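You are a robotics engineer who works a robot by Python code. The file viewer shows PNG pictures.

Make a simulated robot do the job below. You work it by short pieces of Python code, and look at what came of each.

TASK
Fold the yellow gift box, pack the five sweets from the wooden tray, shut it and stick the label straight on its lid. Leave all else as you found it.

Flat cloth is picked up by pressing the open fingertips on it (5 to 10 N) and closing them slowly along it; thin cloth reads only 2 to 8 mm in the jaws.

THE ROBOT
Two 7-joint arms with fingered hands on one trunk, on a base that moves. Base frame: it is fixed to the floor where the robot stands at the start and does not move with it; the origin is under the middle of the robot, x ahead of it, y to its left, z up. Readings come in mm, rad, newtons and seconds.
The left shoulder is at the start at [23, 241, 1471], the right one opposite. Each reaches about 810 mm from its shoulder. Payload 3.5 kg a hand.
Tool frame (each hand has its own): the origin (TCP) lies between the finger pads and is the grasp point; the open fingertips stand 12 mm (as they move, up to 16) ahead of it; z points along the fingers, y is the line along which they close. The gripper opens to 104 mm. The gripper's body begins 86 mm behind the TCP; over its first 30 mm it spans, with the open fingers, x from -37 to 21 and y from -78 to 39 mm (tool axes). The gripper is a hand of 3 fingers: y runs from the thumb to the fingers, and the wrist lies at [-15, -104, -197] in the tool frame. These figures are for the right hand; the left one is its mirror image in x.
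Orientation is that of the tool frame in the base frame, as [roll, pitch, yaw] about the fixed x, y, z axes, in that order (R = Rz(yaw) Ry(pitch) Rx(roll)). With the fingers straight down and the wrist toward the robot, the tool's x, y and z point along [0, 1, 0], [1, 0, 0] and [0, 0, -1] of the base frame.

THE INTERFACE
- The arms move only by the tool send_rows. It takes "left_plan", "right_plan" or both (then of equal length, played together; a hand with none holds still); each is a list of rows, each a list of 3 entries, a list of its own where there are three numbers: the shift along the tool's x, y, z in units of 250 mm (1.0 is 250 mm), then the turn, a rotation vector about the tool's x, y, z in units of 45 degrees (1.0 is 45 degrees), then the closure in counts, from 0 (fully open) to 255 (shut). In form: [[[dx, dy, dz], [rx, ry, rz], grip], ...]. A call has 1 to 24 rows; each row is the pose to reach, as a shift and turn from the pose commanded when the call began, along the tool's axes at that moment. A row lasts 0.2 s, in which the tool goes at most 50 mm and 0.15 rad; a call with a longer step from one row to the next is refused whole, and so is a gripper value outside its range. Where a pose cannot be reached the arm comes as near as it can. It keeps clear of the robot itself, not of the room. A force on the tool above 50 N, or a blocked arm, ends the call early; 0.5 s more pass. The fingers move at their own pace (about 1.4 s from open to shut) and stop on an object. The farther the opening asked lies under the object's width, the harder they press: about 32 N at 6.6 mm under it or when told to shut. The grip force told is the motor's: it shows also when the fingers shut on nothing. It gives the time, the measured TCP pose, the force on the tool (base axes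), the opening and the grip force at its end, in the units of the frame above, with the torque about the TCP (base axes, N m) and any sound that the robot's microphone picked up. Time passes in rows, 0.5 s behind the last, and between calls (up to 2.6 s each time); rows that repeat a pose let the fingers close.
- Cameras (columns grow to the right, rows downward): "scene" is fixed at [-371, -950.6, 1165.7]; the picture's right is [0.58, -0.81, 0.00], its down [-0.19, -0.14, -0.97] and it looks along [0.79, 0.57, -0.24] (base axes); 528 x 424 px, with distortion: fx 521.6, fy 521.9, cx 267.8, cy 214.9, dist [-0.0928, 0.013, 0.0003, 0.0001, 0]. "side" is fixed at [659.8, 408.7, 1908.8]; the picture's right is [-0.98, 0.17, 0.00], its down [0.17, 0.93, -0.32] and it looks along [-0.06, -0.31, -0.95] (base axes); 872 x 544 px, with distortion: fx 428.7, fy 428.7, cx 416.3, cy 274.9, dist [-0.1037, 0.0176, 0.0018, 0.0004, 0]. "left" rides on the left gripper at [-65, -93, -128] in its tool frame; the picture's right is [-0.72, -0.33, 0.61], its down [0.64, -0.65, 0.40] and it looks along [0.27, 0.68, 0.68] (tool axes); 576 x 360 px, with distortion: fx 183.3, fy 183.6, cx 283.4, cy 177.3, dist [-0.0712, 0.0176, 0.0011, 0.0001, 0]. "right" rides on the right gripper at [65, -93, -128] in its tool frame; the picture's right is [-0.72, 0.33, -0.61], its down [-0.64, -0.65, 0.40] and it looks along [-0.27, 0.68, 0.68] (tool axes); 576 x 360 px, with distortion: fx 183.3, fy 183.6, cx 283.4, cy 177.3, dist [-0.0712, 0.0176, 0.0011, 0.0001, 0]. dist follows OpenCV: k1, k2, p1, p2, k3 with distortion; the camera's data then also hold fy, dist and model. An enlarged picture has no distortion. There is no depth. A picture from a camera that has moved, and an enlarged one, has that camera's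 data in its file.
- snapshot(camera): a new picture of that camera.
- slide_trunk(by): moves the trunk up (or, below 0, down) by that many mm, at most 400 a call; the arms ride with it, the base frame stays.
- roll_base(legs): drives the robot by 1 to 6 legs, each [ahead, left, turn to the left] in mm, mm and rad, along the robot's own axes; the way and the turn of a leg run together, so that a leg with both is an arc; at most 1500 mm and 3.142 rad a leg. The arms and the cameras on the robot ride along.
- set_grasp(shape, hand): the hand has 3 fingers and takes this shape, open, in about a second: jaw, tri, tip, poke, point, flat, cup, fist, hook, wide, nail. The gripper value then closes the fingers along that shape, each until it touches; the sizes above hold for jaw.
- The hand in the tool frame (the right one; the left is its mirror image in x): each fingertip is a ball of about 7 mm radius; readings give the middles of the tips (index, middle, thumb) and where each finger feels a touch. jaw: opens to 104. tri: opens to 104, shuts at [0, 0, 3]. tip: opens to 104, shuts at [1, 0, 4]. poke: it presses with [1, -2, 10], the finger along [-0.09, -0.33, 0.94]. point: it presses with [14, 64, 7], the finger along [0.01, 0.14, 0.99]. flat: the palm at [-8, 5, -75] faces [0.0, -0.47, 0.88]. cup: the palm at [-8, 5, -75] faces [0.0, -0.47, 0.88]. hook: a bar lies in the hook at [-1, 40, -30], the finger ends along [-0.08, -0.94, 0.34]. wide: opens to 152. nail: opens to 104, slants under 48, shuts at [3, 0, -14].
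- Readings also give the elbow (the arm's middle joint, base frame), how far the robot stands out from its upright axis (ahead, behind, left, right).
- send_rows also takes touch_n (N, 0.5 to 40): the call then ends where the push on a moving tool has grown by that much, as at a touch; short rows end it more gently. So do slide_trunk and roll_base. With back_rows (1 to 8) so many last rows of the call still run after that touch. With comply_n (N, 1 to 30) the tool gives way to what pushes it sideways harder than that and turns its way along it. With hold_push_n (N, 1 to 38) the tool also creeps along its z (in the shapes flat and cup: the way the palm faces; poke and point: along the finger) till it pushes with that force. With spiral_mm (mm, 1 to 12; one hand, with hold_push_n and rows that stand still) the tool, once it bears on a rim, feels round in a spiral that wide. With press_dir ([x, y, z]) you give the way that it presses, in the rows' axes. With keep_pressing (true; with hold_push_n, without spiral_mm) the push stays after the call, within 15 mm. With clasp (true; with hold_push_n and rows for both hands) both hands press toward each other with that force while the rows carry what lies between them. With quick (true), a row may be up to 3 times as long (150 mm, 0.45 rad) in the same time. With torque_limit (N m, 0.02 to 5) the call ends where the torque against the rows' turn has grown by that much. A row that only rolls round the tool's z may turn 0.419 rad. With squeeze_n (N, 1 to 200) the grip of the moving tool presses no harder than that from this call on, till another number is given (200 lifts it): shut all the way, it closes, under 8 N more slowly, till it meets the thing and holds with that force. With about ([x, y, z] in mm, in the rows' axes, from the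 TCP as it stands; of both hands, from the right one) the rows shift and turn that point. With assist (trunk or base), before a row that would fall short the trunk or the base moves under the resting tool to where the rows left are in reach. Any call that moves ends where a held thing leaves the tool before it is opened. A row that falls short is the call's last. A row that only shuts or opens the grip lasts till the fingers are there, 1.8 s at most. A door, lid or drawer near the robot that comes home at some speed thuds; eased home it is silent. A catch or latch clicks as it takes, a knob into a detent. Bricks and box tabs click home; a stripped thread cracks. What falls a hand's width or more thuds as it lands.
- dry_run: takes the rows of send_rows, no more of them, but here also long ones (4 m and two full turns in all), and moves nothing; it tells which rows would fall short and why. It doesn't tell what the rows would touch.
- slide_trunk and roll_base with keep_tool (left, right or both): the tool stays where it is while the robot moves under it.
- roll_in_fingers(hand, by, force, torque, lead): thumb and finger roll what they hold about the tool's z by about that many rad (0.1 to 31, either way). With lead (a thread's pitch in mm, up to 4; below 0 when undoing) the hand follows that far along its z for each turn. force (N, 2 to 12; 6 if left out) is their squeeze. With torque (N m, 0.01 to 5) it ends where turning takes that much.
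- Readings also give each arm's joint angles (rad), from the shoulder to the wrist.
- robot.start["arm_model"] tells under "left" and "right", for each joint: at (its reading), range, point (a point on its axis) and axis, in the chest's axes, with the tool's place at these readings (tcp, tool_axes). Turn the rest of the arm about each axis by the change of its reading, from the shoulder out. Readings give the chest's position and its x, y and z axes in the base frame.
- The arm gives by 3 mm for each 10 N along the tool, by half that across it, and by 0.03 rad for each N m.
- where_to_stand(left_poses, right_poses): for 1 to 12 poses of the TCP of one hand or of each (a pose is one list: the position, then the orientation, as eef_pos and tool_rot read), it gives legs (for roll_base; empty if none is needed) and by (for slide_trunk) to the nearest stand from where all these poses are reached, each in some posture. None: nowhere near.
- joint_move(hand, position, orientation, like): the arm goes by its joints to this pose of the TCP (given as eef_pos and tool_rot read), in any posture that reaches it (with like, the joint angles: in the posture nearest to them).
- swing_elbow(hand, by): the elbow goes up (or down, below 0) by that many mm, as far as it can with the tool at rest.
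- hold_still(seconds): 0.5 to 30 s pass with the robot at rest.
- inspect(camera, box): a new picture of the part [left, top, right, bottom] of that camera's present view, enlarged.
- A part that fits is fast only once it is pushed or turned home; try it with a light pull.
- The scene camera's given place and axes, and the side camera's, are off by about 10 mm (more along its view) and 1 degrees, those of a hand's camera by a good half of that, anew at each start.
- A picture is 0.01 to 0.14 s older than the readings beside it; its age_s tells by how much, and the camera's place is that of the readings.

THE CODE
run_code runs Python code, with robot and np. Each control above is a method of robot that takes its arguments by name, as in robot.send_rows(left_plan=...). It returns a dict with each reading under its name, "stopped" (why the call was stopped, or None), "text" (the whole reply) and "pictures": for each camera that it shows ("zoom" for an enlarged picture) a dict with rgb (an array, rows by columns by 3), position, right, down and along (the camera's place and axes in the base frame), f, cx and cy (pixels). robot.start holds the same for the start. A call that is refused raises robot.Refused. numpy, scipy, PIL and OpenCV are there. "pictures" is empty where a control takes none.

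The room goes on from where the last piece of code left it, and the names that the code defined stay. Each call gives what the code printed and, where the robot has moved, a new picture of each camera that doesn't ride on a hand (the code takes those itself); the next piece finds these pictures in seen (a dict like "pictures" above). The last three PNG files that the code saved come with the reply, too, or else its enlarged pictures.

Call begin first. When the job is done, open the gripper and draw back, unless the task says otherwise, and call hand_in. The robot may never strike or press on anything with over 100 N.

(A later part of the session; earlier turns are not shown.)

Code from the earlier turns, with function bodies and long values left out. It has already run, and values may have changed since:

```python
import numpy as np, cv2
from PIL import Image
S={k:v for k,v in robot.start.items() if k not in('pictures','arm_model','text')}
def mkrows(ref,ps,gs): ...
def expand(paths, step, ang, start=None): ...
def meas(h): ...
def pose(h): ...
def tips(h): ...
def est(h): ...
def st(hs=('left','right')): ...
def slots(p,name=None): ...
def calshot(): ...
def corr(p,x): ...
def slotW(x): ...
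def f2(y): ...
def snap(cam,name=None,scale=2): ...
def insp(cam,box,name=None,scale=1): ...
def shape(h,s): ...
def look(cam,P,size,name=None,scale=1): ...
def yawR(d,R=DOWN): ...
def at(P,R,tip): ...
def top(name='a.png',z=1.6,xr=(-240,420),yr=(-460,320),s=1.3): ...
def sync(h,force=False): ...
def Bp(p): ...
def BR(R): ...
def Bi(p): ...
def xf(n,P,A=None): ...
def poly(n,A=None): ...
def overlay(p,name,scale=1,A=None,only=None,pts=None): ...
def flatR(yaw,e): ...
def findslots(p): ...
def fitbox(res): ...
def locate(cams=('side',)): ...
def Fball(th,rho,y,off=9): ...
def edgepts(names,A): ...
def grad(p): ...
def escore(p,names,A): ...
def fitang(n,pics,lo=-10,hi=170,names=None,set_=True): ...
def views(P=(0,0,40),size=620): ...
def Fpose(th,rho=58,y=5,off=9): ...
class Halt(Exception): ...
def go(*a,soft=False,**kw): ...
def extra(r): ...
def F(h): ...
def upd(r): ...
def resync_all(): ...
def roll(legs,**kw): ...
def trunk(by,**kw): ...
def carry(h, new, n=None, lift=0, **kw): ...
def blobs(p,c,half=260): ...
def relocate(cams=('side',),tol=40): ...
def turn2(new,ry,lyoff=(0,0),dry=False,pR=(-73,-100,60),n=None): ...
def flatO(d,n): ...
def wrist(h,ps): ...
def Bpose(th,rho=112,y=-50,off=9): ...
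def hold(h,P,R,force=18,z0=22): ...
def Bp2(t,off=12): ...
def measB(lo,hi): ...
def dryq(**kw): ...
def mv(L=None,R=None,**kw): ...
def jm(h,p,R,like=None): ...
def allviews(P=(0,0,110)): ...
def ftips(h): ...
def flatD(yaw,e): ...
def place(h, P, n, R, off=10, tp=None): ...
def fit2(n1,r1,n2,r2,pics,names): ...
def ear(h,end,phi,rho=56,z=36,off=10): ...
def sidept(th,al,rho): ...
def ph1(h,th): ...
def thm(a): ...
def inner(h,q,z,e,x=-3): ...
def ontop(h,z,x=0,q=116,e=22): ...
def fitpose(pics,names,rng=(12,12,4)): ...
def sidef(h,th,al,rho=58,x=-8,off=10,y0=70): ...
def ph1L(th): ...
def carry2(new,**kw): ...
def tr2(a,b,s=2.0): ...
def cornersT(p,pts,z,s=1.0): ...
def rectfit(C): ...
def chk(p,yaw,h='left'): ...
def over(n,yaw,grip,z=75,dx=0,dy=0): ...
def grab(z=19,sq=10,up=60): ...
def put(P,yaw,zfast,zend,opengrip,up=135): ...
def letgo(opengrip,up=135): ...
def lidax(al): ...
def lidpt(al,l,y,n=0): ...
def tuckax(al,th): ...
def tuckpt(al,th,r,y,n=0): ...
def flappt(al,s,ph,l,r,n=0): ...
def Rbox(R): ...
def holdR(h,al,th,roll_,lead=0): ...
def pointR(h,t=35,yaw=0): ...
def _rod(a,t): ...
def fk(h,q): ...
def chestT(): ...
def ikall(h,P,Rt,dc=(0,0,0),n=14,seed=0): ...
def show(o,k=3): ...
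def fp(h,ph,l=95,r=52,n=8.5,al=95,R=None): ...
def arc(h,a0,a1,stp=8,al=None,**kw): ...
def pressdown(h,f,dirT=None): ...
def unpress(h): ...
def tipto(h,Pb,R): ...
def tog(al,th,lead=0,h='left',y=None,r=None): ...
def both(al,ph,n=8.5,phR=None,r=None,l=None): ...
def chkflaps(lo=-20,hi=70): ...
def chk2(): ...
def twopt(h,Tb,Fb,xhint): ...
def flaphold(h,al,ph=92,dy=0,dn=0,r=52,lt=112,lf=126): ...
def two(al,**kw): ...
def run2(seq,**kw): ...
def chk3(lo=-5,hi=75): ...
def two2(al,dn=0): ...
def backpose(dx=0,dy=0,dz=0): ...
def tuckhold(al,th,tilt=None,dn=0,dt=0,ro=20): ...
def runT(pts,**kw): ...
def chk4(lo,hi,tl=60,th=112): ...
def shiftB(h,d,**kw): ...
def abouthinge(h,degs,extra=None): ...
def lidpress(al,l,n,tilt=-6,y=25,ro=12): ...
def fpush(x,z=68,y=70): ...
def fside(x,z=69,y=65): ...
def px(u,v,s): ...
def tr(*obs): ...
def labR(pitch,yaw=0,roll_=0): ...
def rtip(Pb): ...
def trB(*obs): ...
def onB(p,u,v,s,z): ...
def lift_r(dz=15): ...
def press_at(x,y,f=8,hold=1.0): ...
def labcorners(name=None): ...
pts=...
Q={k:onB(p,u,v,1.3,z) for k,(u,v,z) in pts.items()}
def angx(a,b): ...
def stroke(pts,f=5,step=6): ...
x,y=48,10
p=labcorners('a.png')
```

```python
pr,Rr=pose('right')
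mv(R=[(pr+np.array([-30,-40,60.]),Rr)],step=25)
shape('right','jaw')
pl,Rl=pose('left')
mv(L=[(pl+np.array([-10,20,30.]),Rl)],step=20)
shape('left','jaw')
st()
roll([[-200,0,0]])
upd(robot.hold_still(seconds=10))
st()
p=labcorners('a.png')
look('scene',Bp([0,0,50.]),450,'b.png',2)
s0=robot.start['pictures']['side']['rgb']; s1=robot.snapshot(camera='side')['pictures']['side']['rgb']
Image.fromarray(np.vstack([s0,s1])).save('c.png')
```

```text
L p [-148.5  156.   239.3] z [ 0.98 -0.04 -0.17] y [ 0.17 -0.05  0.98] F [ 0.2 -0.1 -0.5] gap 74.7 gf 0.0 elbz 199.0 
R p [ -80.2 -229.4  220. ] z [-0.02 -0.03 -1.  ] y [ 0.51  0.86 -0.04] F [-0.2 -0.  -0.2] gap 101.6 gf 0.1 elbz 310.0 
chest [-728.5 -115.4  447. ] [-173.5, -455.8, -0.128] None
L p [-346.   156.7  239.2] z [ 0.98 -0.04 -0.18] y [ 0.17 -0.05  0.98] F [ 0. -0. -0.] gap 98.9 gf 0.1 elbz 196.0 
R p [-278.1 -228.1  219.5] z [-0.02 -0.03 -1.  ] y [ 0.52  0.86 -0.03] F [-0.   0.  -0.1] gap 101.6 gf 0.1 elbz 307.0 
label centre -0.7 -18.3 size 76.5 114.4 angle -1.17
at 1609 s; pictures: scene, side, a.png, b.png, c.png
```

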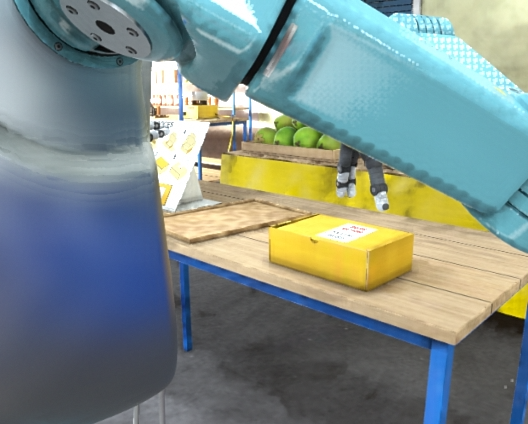

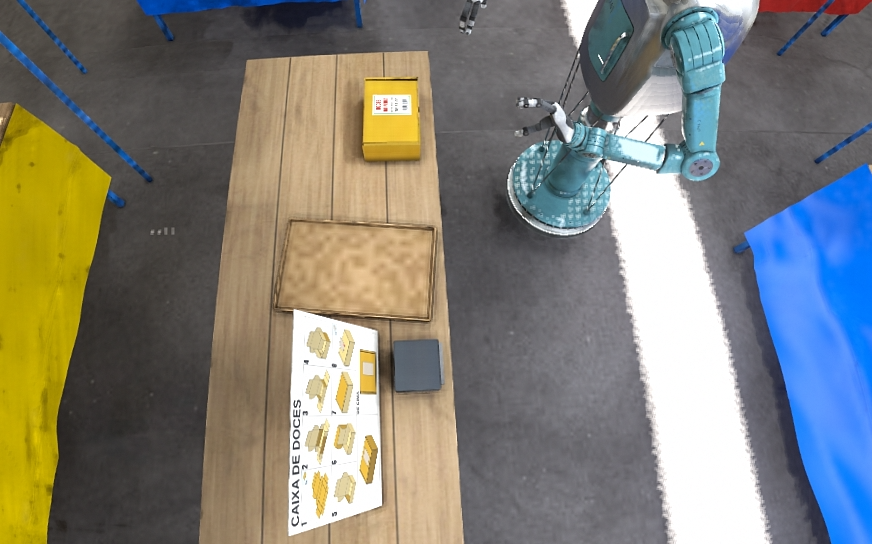

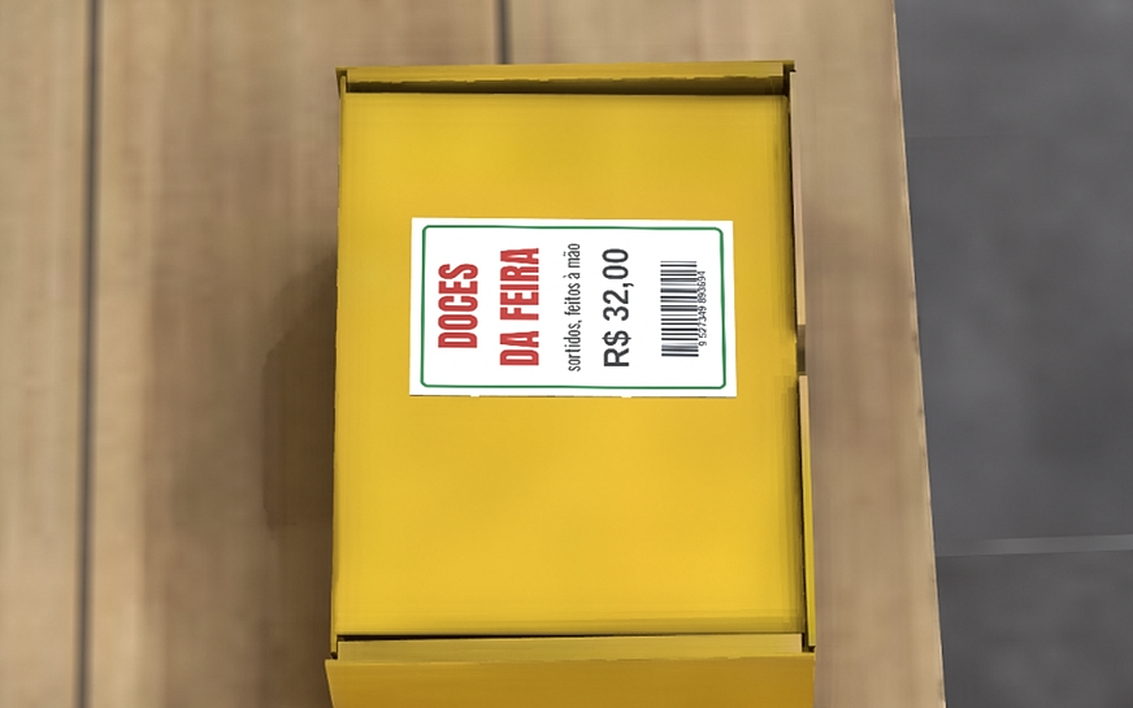

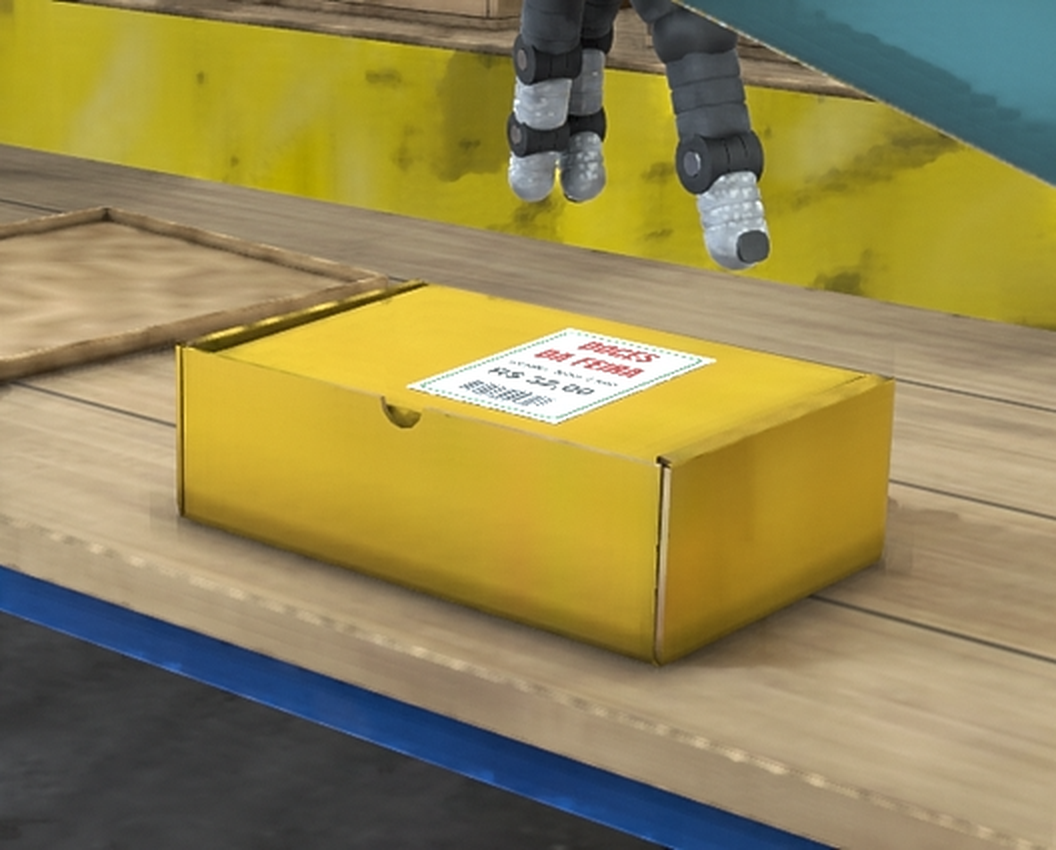

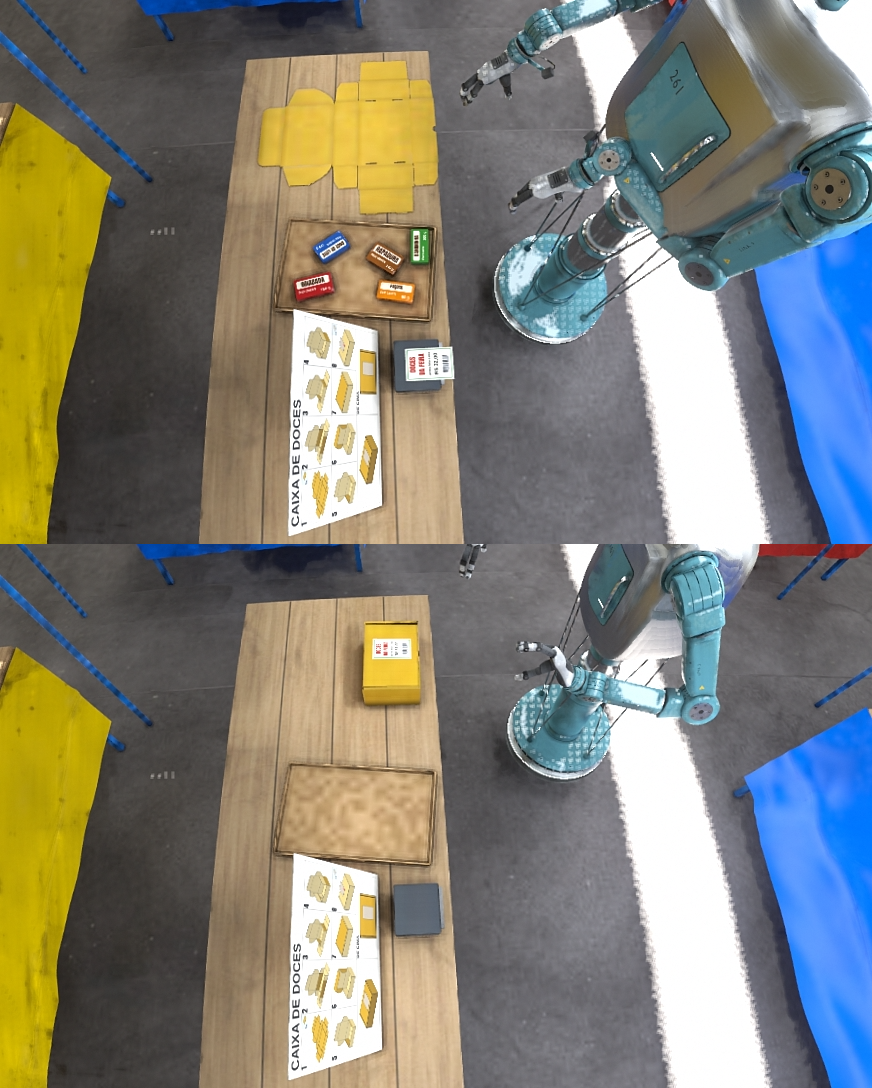

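Request:
hand_in()

```text
Handed in.
```

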